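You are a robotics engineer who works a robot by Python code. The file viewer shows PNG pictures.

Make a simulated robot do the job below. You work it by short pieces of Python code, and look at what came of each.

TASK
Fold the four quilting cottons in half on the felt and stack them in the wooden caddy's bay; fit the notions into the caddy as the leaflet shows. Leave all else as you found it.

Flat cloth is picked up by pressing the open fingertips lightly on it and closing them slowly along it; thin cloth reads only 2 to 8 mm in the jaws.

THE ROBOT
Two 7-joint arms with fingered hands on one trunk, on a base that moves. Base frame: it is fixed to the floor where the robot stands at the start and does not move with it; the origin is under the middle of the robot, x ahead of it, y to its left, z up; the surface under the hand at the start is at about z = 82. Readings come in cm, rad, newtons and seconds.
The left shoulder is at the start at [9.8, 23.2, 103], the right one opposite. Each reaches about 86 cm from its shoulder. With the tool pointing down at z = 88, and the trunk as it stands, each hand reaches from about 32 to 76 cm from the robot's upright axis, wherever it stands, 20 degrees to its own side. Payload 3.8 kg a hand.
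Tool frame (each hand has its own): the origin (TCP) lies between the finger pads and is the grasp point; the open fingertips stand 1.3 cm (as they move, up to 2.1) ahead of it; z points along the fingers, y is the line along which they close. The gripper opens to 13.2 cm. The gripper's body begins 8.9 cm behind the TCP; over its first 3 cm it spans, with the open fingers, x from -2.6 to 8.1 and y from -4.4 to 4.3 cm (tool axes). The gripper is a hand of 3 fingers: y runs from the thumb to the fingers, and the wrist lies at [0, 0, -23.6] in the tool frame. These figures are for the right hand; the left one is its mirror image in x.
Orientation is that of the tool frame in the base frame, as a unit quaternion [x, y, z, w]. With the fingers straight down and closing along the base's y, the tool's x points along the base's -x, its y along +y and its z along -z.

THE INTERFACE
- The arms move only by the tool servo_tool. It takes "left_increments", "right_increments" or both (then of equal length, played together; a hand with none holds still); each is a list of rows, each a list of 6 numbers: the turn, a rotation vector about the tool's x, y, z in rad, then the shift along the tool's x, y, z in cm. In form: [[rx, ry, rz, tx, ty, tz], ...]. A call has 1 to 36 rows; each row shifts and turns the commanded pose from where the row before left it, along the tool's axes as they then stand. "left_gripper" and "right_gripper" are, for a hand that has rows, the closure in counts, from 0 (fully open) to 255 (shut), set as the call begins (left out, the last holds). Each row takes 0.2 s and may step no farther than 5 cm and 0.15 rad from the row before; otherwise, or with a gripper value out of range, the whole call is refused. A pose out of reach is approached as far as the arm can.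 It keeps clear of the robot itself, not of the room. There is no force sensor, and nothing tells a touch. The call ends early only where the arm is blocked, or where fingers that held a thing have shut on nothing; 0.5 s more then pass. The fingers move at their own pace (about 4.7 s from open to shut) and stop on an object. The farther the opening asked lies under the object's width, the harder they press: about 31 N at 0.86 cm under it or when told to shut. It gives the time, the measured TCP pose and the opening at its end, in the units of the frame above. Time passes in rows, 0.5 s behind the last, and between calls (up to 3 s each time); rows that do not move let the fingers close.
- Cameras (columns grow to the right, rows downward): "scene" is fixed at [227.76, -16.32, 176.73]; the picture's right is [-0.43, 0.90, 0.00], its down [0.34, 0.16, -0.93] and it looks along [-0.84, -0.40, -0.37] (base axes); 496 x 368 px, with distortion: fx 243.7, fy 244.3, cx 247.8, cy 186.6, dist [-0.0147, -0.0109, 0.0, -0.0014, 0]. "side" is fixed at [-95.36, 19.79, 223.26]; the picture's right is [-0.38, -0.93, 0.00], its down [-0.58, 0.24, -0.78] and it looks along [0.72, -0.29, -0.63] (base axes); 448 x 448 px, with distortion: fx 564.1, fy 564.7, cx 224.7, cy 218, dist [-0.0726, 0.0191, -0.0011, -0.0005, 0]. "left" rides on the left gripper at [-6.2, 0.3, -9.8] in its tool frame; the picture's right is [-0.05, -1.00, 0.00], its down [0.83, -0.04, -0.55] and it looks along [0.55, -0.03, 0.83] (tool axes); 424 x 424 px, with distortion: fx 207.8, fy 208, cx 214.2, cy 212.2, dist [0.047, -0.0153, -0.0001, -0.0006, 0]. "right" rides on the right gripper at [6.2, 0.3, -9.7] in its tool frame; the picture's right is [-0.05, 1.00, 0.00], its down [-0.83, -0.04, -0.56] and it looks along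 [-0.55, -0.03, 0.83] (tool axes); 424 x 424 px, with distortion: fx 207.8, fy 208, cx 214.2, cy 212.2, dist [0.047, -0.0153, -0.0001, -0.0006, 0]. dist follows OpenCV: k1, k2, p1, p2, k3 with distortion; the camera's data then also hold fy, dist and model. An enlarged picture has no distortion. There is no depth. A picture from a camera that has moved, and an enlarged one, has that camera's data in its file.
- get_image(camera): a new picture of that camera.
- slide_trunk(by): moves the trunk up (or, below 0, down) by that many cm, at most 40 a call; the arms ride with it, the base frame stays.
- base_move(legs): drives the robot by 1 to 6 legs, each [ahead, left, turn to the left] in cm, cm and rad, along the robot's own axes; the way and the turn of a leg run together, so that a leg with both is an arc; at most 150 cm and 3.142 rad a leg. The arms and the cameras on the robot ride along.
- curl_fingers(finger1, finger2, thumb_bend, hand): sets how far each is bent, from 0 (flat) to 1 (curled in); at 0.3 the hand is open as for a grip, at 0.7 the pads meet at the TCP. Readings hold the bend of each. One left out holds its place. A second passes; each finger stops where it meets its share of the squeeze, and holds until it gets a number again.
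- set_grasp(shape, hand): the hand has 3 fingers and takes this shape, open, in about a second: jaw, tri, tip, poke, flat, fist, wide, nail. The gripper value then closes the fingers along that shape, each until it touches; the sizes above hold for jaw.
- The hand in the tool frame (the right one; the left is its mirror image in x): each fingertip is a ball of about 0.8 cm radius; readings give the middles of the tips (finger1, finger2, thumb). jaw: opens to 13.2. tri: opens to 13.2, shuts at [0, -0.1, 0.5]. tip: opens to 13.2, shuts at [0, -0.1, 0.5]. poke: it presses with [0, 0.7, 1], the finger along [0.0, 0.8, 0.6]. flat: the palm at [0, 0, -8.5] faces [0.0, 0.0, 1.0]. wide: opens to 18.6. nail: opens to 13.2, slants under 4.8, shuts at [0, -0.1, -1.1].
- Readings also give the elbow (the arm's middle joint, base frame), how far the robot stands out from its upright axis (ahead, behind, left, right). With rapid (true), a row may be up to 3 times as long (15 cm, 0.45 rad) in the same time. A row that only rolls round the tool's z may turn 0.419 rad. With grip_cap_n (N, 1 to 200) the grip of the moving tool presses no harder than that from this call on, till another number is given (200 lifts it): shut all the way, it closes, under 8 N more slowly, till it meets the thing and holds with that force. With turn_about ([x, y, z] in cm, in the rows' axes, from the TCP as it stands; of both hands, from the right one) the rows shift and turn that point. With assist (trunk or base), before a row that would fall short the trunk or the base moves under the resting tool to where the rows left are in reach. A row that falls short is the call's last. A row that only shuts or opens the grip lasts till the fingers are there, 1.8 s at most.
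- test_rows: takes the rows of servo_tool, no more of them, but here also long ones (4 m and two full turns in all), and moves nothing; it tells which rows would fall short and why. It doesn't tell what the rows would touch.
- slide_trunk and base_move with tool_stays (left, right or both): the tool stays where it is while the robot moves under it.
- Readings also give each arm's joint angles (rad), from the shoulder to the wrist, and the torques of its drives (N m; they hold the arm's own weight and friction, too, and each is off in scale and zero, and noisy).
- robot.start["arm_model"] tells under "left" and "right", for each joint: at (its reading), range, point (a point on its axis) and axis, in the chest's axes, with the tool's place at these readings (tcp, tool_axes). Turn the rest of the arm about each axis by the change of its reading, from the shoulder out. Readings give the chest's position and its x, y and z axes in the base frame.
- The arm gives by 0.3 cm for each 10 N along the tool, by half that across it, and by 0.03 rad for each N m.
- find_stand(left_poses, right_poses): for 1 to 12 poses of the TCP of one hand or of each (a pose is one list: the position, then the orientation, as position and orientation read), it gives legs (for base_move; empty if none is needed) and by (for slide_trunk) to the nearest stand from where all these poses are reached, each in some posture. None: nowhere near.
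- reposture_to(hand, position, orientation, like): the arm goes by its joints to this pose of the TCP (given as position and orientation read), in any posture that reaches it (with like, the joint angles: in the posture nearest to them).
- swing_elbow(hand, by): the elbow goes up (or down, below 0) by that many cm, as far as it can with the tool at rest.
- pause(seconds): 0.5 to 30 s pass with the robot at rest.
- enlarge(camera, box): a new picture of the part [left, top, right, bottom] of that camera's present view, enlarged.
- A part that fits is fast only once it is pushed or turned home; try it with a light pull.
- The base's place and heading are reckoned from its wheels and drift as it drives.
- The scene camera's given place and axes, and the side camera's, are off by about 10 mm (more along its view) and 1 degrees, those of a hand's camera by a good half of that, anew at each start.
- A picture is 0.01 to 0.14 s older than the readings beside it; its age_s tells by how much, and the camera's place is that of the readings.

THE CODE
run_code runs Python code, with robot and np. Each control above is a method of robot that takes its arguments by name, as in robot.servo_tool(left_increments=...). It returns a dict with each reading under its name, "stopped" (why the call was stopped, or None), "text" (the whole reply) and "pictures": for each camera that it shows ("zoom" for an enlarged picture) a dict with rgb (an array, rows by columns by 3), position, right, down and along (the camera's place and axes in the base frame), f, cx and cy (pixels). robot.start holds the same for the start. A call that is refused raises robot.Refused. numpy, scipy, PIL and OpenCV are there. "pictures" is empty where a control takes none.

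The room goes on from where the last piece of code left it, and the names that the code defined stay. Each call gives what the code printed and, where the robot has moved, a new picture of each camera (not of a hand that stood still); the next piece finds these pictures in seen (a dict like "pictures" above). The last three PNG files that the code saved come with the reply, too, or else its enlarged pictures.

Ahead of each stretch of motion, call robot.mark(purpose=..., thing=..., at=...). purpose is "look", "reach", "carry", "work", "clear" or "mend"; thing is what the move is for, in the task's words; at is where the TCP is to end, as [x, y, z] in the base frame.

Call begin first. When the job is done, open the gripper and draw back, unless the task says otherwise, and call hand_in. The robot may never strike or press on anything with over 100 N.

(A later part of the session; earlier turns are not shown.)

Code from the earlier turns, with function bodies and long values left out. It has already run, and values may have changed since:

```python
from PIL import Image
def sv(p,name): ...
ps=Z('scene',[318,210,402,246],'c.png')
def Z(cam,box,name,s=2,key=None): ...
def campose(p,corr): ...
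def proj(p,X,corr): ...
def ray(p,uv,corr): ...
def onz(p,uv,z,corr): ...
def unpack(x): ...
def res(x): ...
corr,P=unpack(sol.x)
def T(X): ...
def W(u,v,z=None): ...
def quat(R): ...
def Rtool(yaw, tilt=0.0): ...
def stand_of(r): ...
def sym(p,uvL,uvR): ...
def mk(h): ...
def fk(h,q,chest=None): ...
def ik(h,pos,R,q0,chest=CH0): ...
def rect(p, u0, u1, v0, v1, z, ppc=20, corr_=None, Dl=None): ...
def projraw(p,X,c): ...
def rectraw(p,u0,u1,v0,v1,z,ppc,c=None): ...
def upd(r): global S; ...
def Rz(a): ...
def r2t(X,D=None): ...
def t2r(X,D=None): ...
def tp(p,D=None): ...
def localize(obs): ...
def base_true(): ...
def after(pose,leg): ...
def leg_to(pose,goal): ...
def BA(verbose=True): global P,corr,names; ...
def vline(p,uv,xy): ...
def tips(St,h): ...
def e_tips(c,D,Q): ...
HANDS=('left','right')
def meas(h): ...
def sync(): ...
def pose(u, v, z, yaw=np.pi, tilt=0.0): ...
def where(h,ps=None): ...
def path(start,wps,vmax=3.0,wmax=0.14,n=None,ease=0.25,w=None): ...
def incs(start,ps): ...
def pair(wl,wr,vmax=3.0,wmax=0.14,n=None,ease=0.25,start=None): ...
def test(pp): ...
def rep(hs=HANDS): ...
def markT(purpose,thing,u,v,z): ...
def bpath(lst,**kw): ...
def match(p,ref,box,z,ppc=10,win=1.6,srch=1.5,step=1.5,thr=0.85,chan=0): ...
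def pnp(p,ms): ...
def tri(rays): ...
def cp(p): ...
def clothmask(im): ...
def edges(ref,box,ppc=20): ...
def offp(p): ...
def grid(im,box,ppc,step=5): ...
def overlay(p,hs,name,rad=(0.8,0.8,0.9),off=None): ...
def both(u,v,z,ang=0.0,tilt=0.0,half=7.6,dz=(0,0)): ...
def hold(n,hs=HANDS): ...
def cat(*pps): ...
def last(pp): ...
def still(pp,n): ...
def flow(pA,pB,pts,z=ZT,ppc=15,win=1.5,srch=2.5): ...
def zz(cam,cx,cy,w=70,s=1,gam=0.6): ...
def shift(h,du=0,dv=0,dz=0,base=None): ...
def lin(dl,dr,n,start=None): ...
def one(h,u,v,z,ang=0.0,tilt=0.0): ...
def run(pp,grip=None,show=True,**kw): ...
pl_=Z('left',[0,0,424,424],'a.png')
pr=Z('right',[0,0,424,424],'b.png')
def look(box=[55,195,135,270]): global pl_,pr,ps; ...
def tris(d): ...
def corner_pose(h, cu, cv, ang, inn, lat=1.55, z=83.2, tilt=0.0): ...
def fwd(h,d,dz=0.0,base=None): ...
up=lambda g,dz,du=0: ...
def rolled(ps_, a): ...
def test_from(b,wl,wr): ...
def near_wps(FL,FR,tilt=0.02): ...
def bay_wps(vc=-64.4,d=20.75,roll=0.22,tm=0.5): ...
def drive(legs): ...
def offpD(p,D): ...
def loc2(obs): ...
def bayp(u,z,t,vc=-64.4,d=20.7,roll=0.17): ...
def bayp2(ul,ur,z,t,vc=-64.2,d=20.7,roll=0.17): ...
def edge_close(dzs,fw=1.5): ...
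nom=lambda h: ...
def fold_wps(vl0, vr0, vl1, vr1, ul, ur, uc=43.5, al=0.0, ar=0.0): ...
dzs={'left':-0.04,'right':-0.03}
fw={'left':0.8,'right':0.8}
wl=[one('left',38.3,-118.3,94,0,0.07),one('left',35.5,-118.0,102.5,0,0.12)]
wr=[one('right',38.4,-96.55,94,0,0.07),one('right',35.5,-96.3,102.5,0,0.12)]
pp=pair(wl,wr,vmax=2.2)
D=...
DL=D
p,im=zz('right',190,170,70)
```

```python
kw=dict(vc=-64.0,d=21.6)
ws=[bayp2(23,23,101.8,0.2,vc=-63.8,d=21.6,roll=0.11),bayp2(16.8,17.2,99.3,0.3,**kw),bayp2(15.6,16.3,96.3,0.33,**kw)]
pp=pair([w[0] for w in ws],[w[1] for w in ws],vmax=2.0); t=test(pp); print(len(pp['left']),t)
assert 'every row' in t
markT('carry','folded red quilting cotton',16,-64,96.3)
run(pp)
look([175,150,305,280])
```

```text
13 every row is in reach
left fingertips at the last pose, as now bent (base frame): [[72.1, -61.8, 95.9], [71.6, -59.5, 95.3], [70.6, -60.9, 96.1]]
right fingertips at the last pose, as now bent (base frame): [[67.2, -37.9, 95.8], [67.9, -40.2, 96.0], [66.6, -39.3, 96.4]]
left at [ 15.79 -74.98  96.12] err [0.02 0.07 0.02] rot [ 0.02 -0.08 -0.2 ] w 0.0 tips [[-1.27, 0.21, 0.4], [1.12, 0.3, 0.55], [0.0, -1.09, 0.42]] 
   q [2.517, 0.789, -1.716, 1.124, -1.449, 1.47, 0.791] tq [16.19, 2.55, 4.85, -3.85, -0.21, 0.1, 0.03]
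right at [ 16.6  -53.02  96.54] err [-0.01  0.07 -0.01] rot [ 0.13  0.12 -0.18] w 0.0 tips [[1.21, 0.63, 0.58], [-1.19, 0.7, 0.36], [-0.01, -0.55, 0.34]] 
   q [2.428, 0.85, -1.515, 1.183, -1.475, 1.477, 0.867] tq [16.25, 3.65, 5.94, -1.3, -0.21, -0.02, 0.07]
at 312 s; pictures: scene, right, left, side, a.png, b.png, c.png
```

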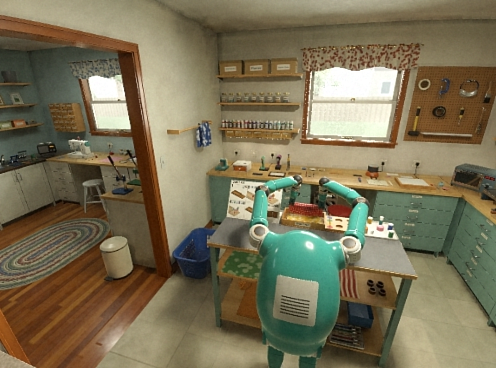

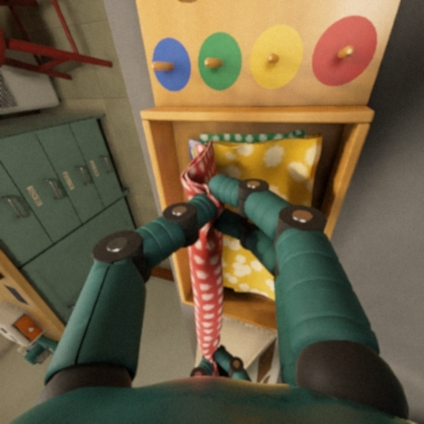

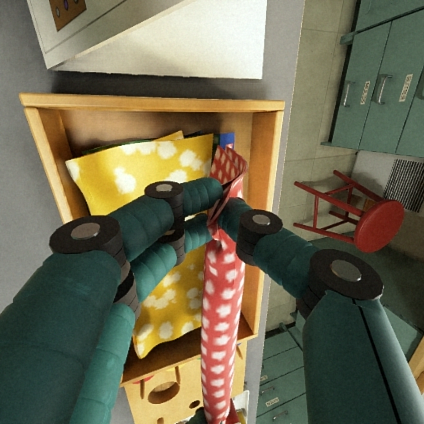

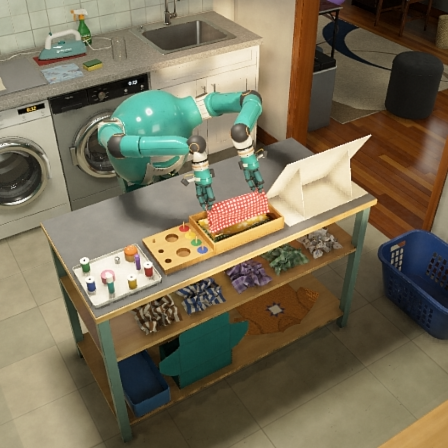

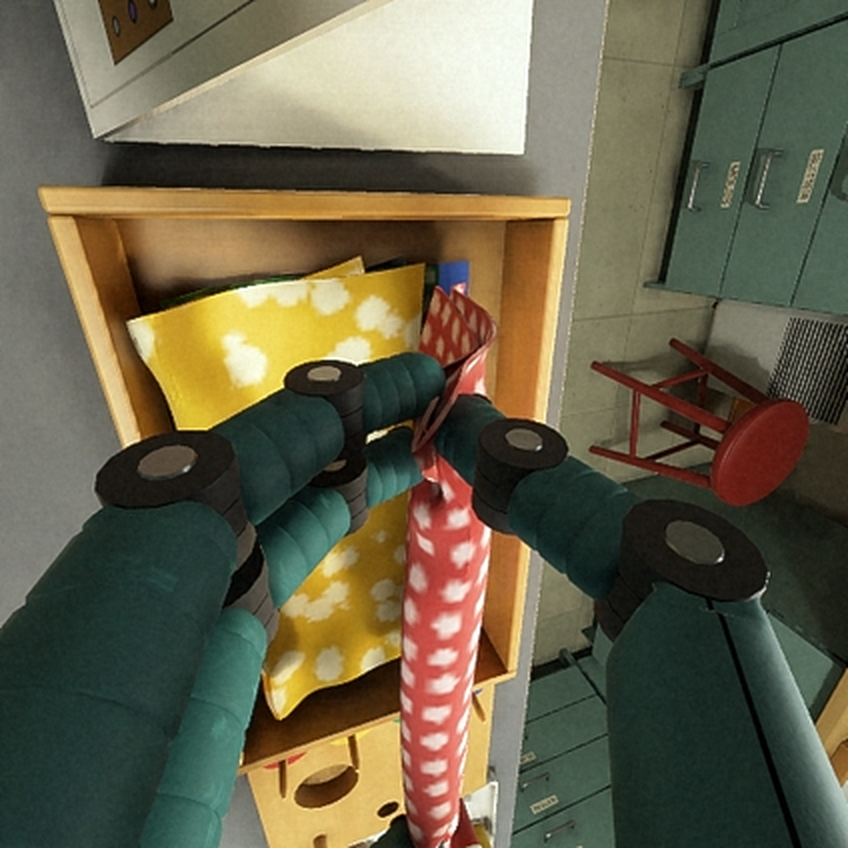

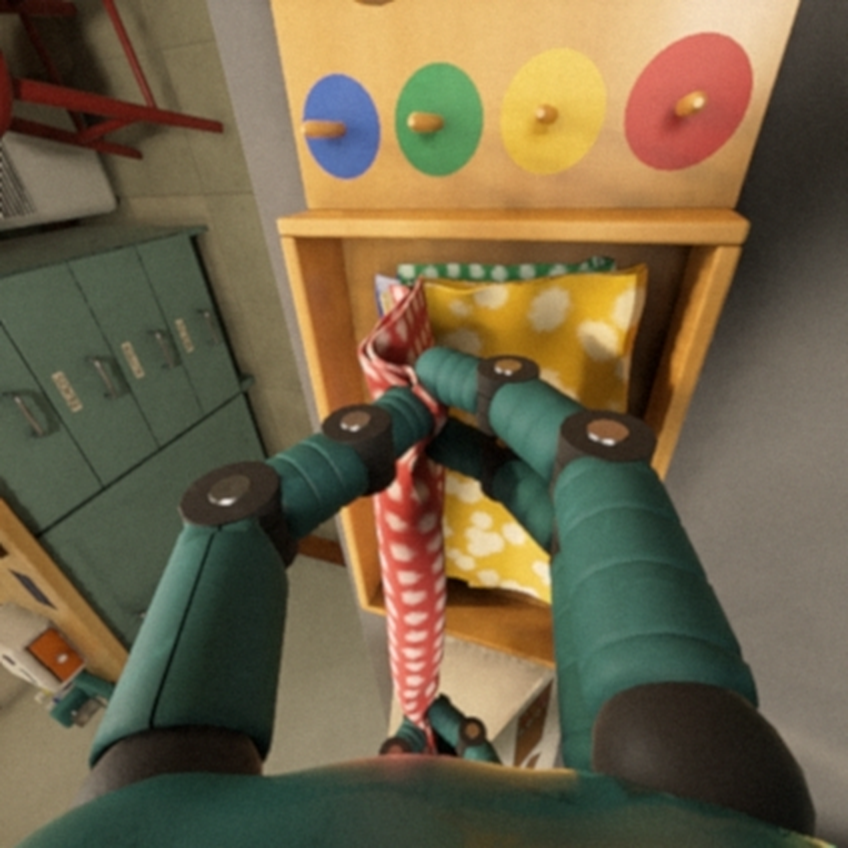

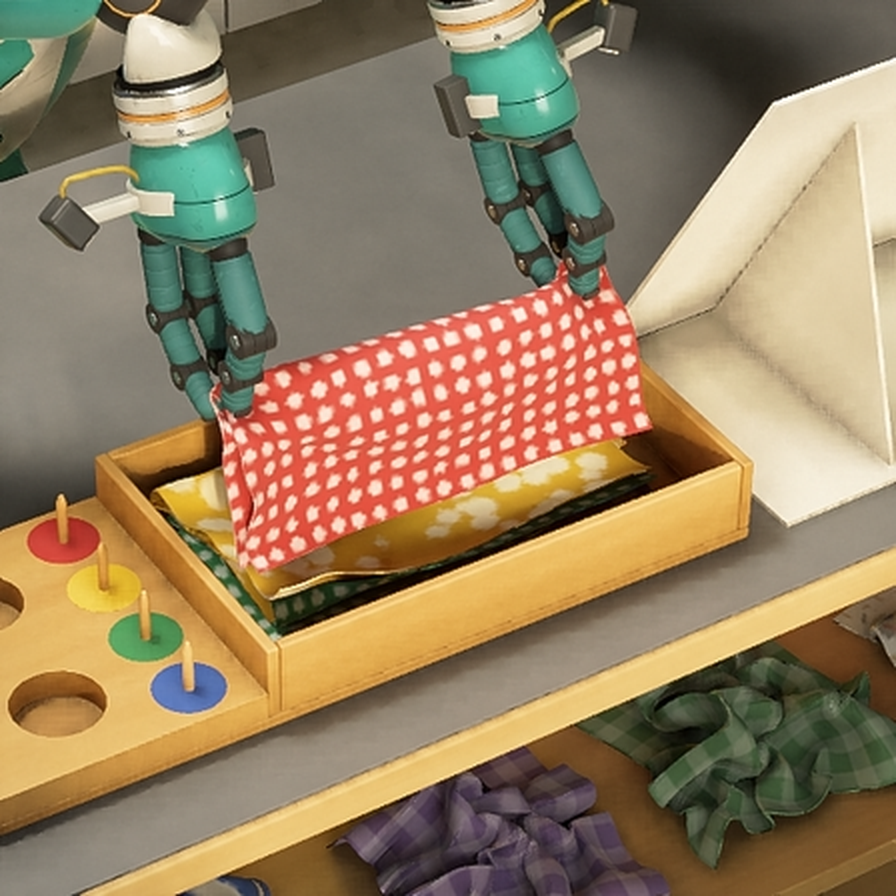

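```python
L,Rr=offp(pl_),offp(pr)
o=tris(dict(tl=dict(l=(455,285),s=(653,431)),tr=dict(r=(391,287),s=(259,574)),ur=dict(r=(421,280),s=(238,567))))
for z in (86.5,87.5,88.5): print(T(onz(L,(437,285),z,corr)))
for uv in [(450,497),(350,533),(560,452)]:
    for z in (86.5,87.5): print(uv,T(onz(ps,uv,z,corr)))
```

```text
tl [ 10.84 -77.17  87.27] [0.17, 0.17]
tr [ 11.48 -51.88  87.5 ] [0.14, 0.14]
ur [ 12.94 -51.5   87.17] [0.23, 0.23]
[ 11.5  -76.98  86.5 ]
[ 11.87 -77.1   87.5 ]
[ 12.24 -77.21  88.5 ]
(450, 497) [ 12.62 -64.81  86.5 ]
(450, 497) [ 11.59 -64.13  87.5 ]
(350, 533) [ 12.87 -58.39  86.5 ]
(350, 533) [ 11.83 -57.75  87.5 ]
(560, 452) [ 12.75 -72.33  86.5 ]
(560, 452) [ 11.72 -71.59  87.5 ]
at 312 s; pictures: none, as the robot has not moved
```

```python
ws=[bayp2(14.7,15.1,94.3,0.33,**kw),bayp2(15.9,16.3,92.2,0.3,**kw),bayp2(18.2,18.5,90.0,0.2,**kw),bayp2(19.8,20.0,88.2,0.05,**kw)]
pp=pair([w[0] for w in ws],[w[1] for w in ws],vmax=1.1); t=test(pp); print(len(pp['left']),t)
assert 'every row' in t
markT('carry','folded red quilting cotton',19.9,-64,88.2)
run(pp)
look([175,150,305,280])
```

```text
14 every row is in reach
left fingertips at the last pose, as now bent (base frame): [[76.3, -60.7, 87.8], [75.8, -58.4, 87.2], [74.7, -59.9, 87.7]]
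right fingertips at the last pose, as now bent (base frame): [[70.9, -36.9, 87.8], [71.6, -39.2, 88.0], [70.2, -38.3, 88.2]]
left at [ 19.97 -74.91  88.04] err [-0.02  0.14  0.04] rot [-0.18 -0.03 -0.13] w 0.0 tips [[-1.27, 0.21, 0.4], [1.12, 0.3, 0.55], [0.0, -1.09, 0.42]] 
   q [2.405, 0.731, -1.74, 1.07, -1.297, 1.559, 0.778] tq [17.5, 3.89, 4.6, -3.78, -0.22, 0.12, 0.08]
right at [ 20.33 -53.03  88.48] err [0.01 0.08 0.03] rot [ 0.03  0.14 -0.01] w 0.0 tips [[1.21, 0.63, 0.58], [-1.19, 0.7, 0.36], [-0.01, -0.55, 0.34]] 
   q [2.314, 0.796, -1.534, 1.112, -1.321, 1.553, 0.815] tq [17.14, 3.91, 5.41, -1.0, -0.14, 0.09, 0.15]
at 315 s; pictures: scene, right, left, side, a.png, b.png, c.png
```

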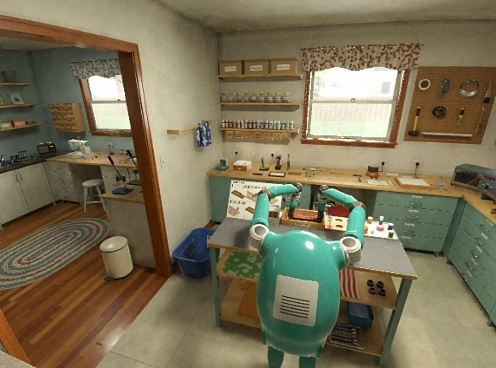

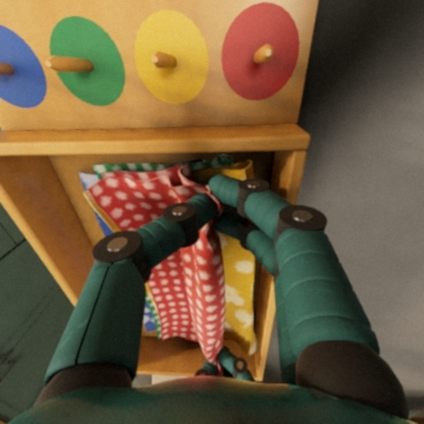

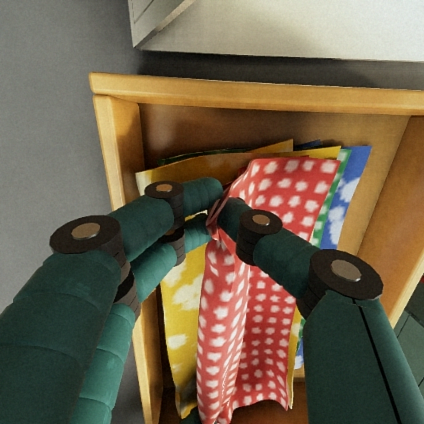

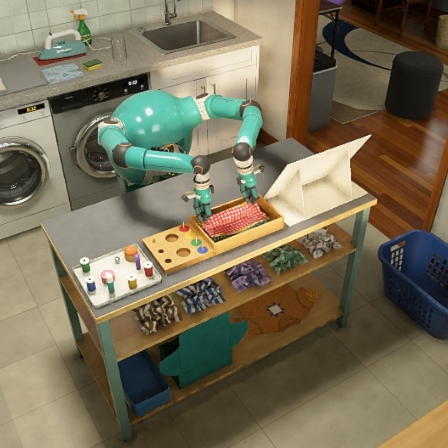

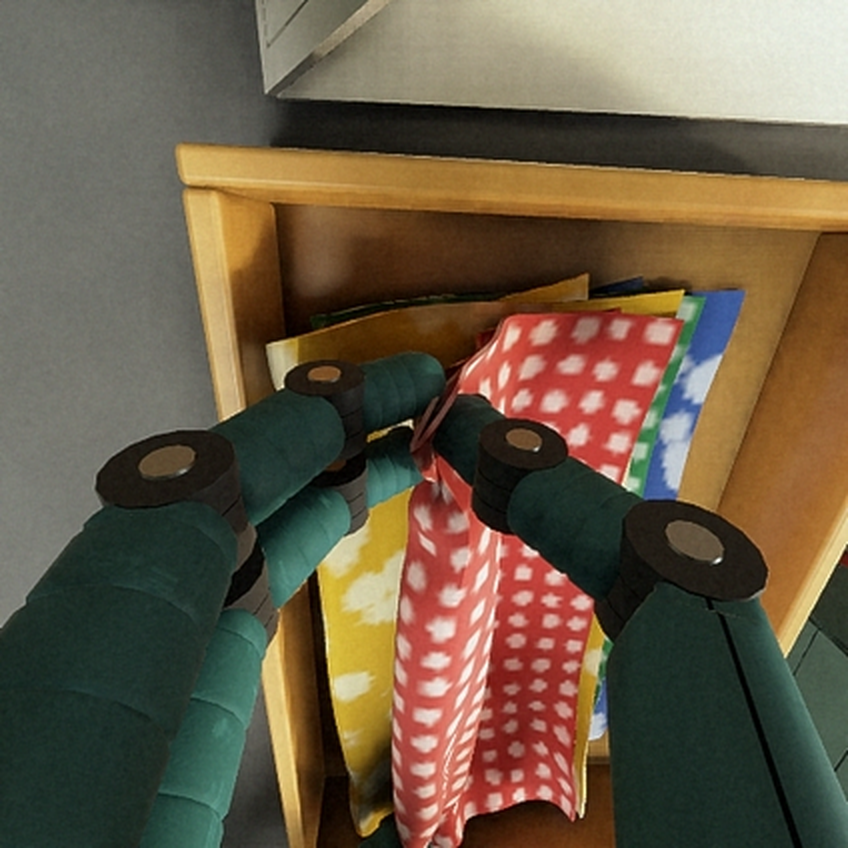

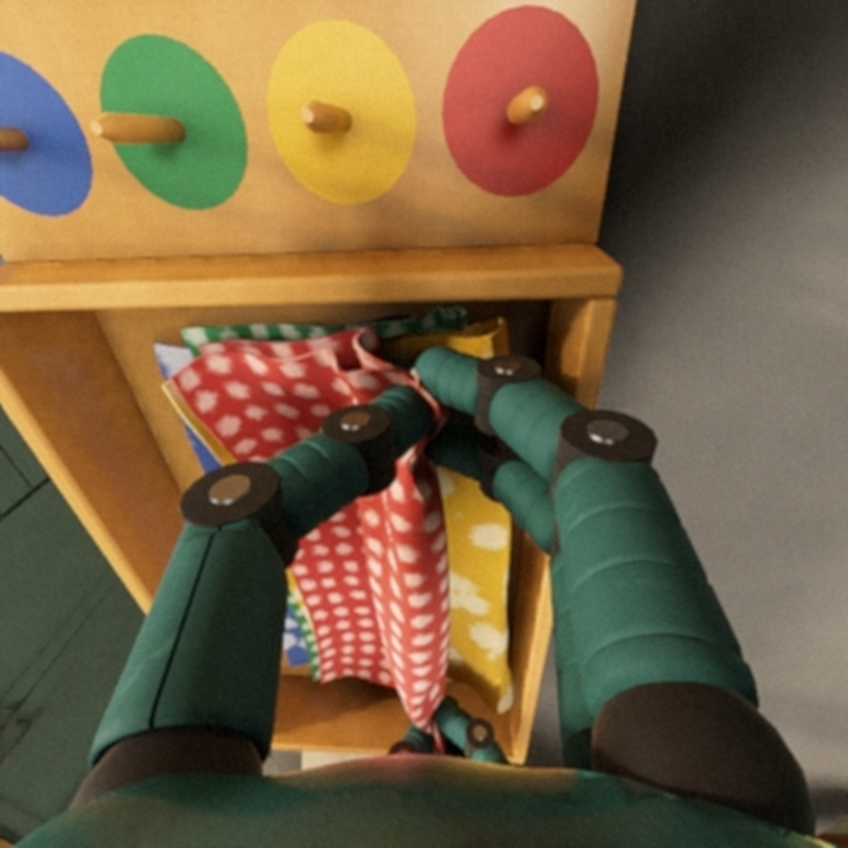

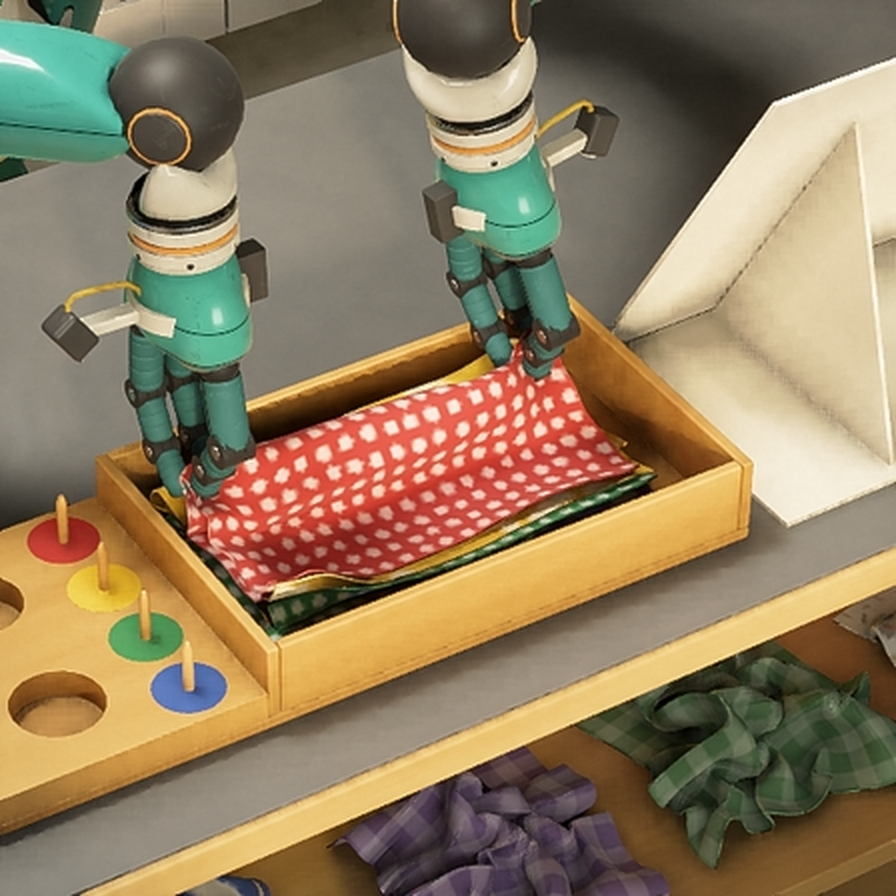

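```python
ws=[bayp2(20.9,21.0,87.9,-0.05,**kw)]
pp=pair([w[0] for w in ws],[w[1] for w in ws],vmax=0.7); run(pp)
ws=[bayp2(20.7,20.8,90.0,-0.03,**kw),bayp2(22,22,93.0,0.0,**kw),bayp2(27,27,96,0.0,vc=-63.9,d=22.2,roll=0.1)]
pp=cat(hold(3),pair([w[0] for w in ws],[w[1] for w in ws],vmax=1.7)); print(len(pp['left']))
markT('clear','folded red quilting cotton',27,-63.9,96)
run(pp,221)
look([175,150,305,280])
```

```text
left at [ 21.16 -74.95  87.76] err [0.08 0.12 0.06] rot [-0.    0.08  0.02] w 0.0 tips [[-1.27, 0.21, 0.4], [1.12, 0.3, 0.55], [0.0, -1.09, 0.42]] 
   q [2.386, 0.698, -1.73, 0.986, -1.241, 1.641, 0.735] tq [18.26, 3.06, 4.21, -3.64, -0.11, 0.22, 0.08]
right at [ 21.34 -53.09  88.19] err [0.03 0.02 0.04] rot [-0.02 -0.01  0.06] w 0.0 tips [[1.21, 0.63, 0.58], [-1.19, 0.7, 0.36], [-0.01, -0.55, 0.34]] 
   q [2.302, 0.752, -1.527, 1.018, -1.264, 1.635, 0.764] tq [16.53, 3.99, 4.87, -1.4, 0.01, 0.27, 0.09]
13
left at [ 27.17 -75.21  95.88] err [0.   0.05 0.08] rot [ 0.19  0.09 -0.04] w 1.86 tips [[-1.23, 1.74, 0.49], [1.19, 1.67, 0.48], [-0.04, -1.77, 0.42]] 
   q [2.55, 0.922, -1.681, 1.347, -1.161, 1.66, 0.908] tq [14.66, 1.83, 5.77, -3.9, 0.16, 0.18, 0.05]
right at [ 27.35 -52.61  96.32] err [0.03 0.1  0.07] rot [0.24 0.17 0.06] w 1.76 tips [[1.28, 1.74, 0.59], [-1.22, 1.7, 0.5], [-0.04, -1.76, 0.36]] 
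   q [2.433, 0.927, -1.466, 1.344, -1.215, 1.71, 0.965] tq [15.46, 2.49, 6.56, -1.43, 0.12, 0.1, 0.04]
at 320 s; pictures: scene, right, left, side, a.png, b.png, c.png
```

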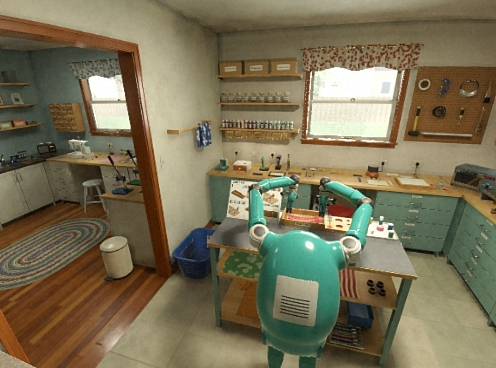

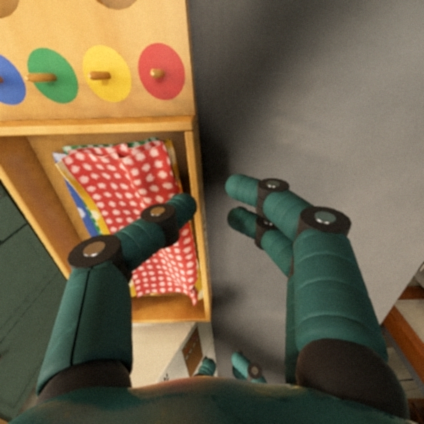

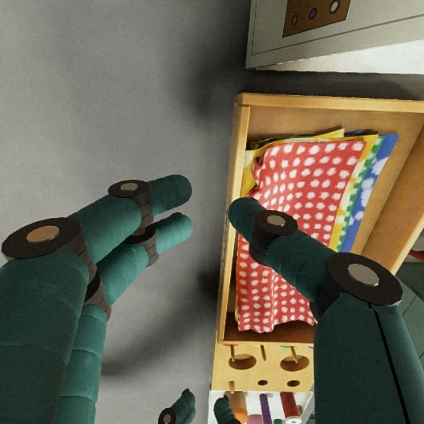

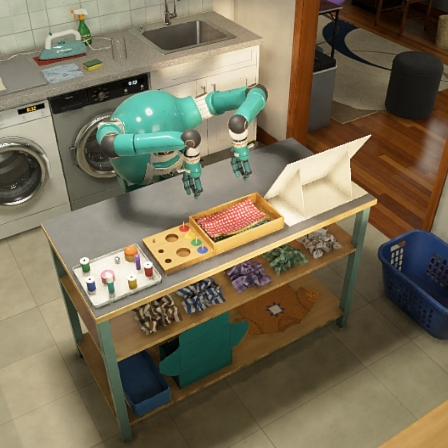

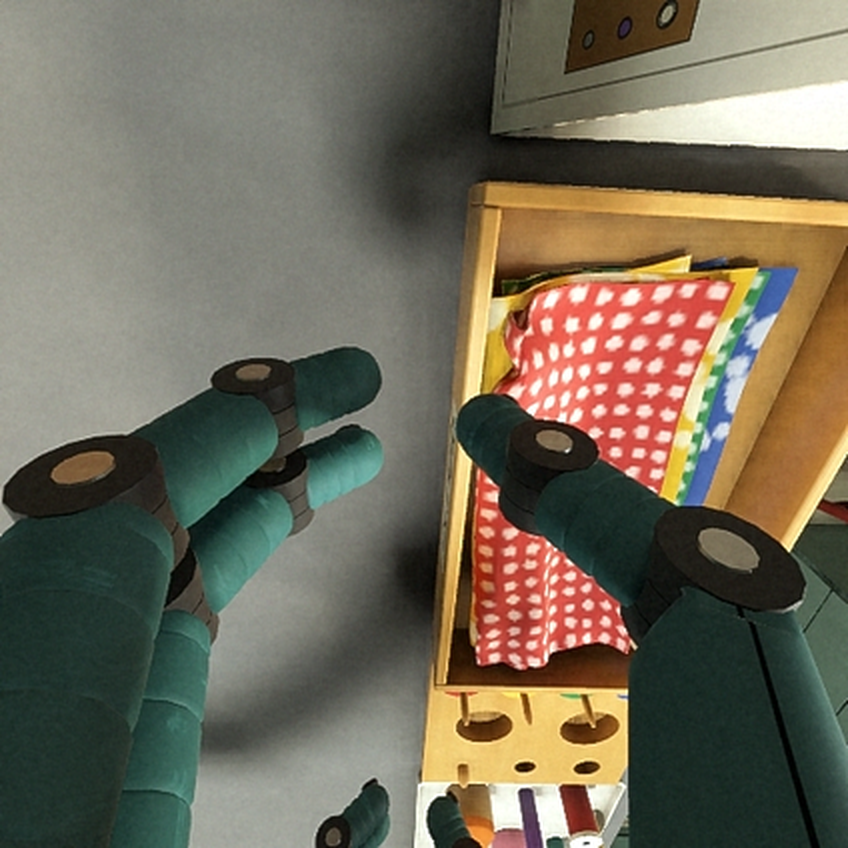

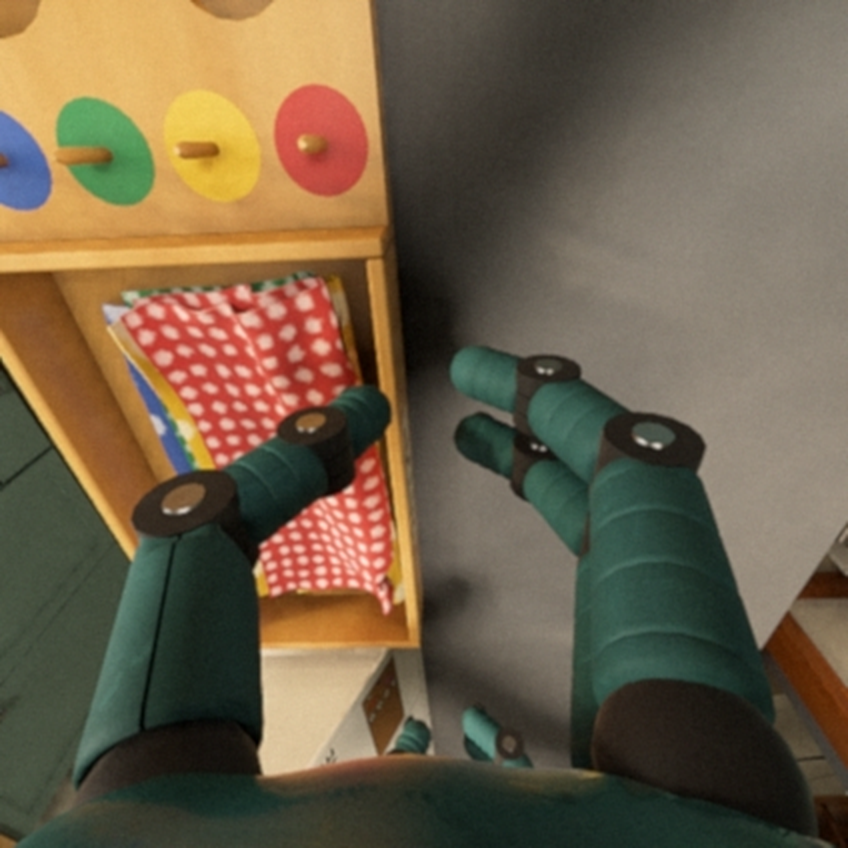

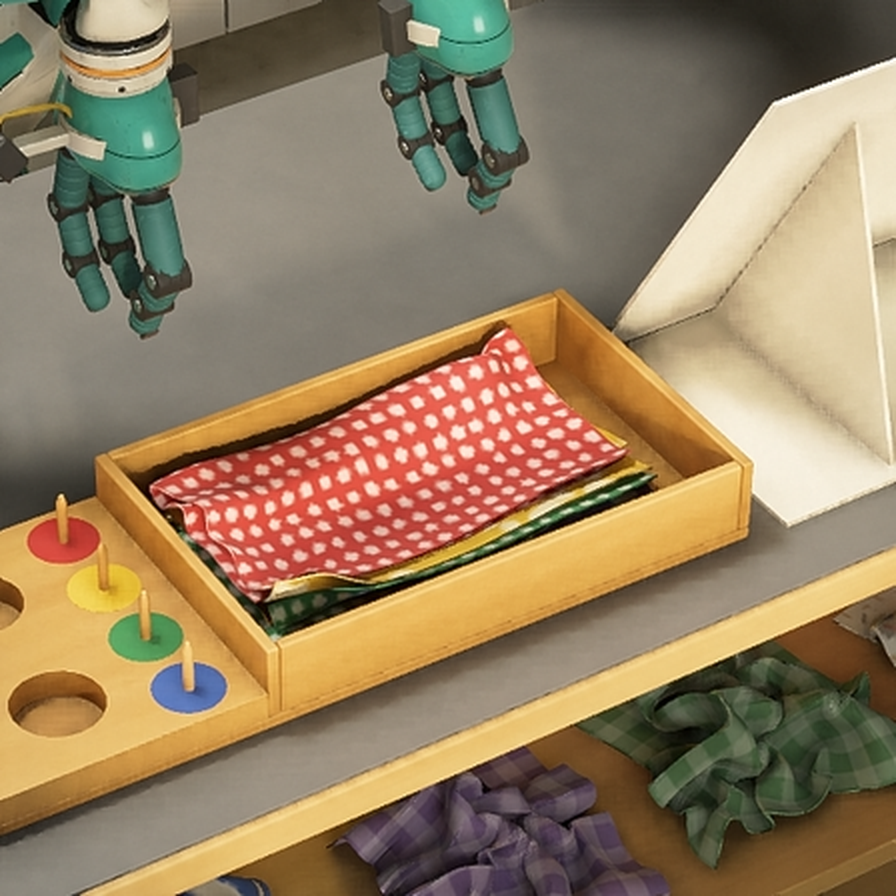

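```python
L,Rr=offp(pl_),offp(pr)
o=tris(dict(tl=dict(l=(735,282),s=(628,454),r=(275,594)),cl=dict(s=(503,323),r=(388,612)),cr=dict(r=(322,279),s=(149,489),l=(478,664)),tr=dict(r=(120,320),s=(262,600))))
p,im=zz('left',305,170,150); Image.fromarray(im).resize((848,848),Image.LANCZOS).save('a.png')
p,im=zz('side',222,228,56); Image.fromarray(im).resize((848,848),Image.LANCZOS).save('b.png')
p,im=zz('scene',303,217,50); Image.fromarray(im).resize((848,848),Image.LANCZOS).save('c.png')
```

```text
tl [ 12.56 -77.12  84.68] [0.25, 0.18, 0.24]
cl [ 22.94 -75.13  88.04] [0.08, 0.08]
cr [ 22.16 -50.93  86.48] [0.07, 0.06, 0.04]
tr [ 11.41 -52.26  85.73] [0.42, 0.42]
at 320 s; pictures: a.png, b.png, c.png
```

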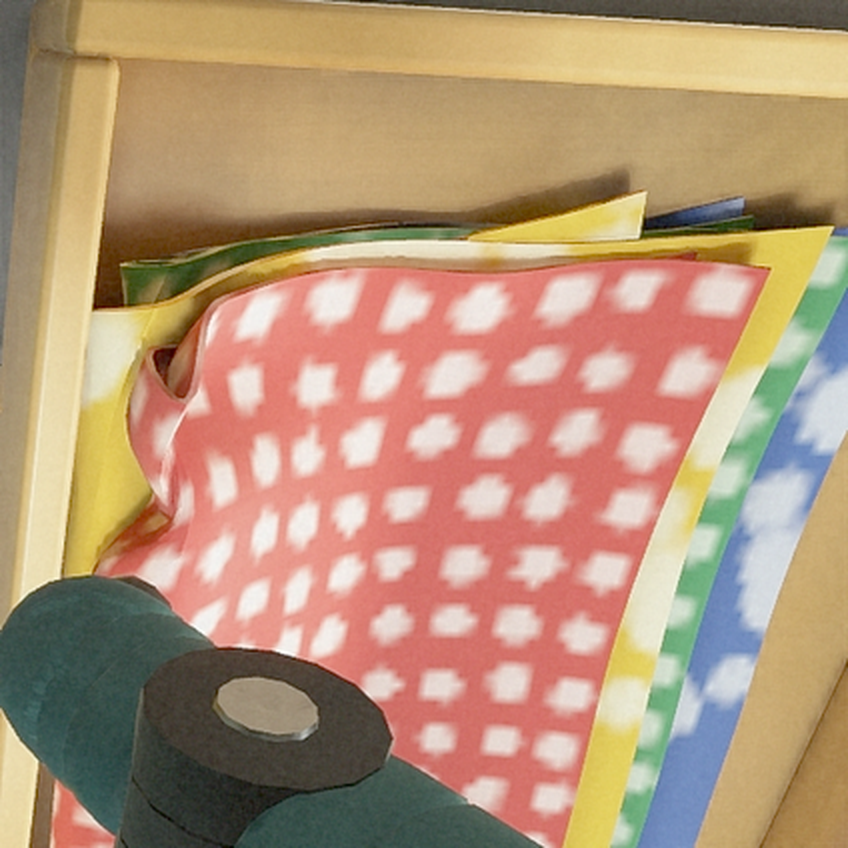

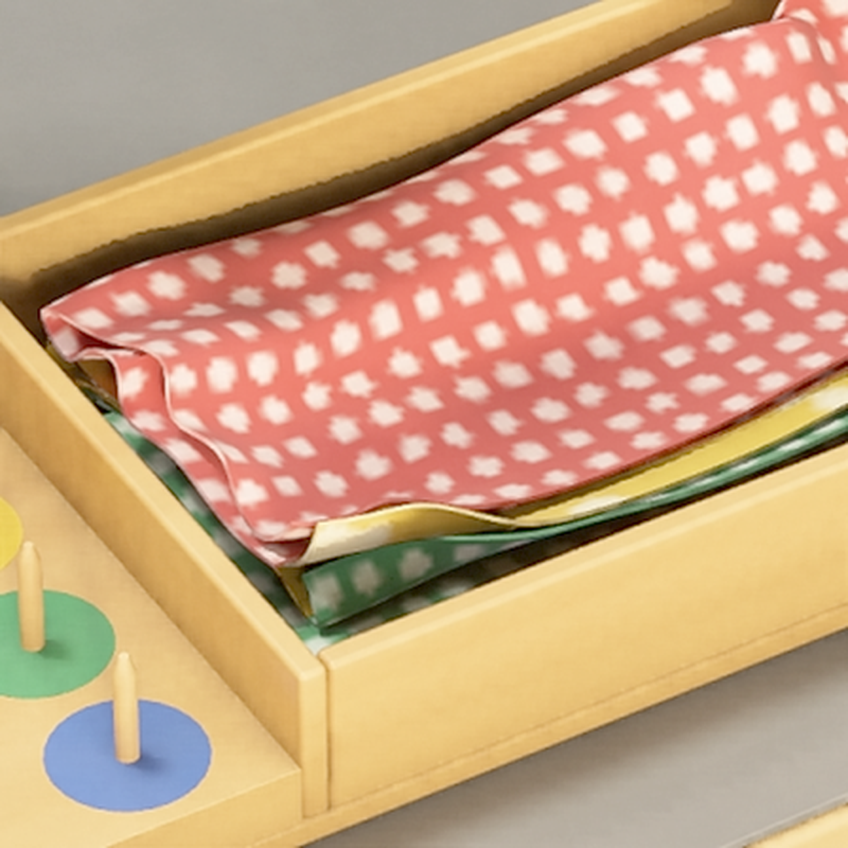

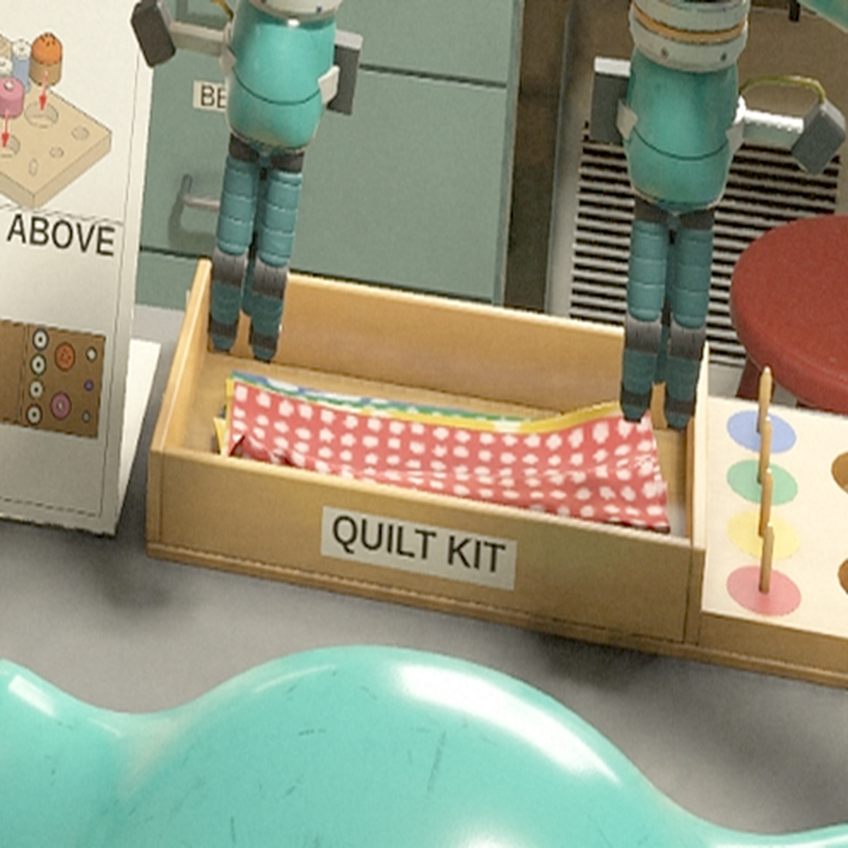

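```python
for uv in [(207,505),(270,487),(330,470),(400,447)]:
    for z in (86,86.5,87,87.5):
        X=onz(ps,uv,z,corr); print(uv,T(X),proj(Rr,X,corr).round(),proj(L,X,corr).round())
p,im=zz('right',125,185,120); Image.fromarray(im).resize((848,848),Image.LANCZOS).save('a.png')
p,im=zz('left',275,305,90); Image.fromarray(im).resize((848,848),Image.LANCZOS).save('b.png')
p,im=zz('side',248,203,26); Image.fromarray(im).resize((848,848),Image.LANCZOS).save('c.png')
```

```text
(207, 505) [ 19.7 -53.2  86. ] [284. 323.] [515. 637.]
(207, 505) [ 19.16 -52.9   86.5 ] [269. 322.] [523. 646.]
(207, 505) [ 18.62 -52.6   87.  ] [253. 320.] [532. 656.]
(207, 505) [ 18.08 -52.3   87.5 ] [236. 318.] [541. 666.]
(270, 487) [ 19.23 -57.03  86.  ] [292. 390.] [530. 599.]
(270, 487) [ 18.69 -56.71  86.5 ] [278. 390.] [539. 609.]
(270, 487) [ 18.15 -56.4   87.  ] [264. 390.] [548. 619.]
(270, 487) [ 17.61 -56.09  87.5 ] [249. 389.] [558. 629.]
(330, 470) [ 18.76 -60.7   86.  ] [298. 443.] [546. 558.]
(330, 470) [ 18.22 -60.38  86.5 ] [285. 444.] [556. 568.]
(330, 470) [ 17.68 -60.05  87.  ] [273. 445.] [566. 578.]
(330, 470) [ 17.15 -59.72  87.5 ] [259. 446.] [577. 589.]
(400, 447) [ 18.45 -65.2   86.  ] [308. 498.] [565. 500.]
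(400, 447) [ 17.92 -64.86  86.5 ] [297. 500.] [576. 510.]
(400, 447) [ 17.38 -64.51  87.  ] [286. 502.] [587. 521.]
(400, 447) [ 16.85 -64.17  87.5 ] [273. 504.] [598. 532.]
at 320 s; pictures: a.png, b.png, c.png
```

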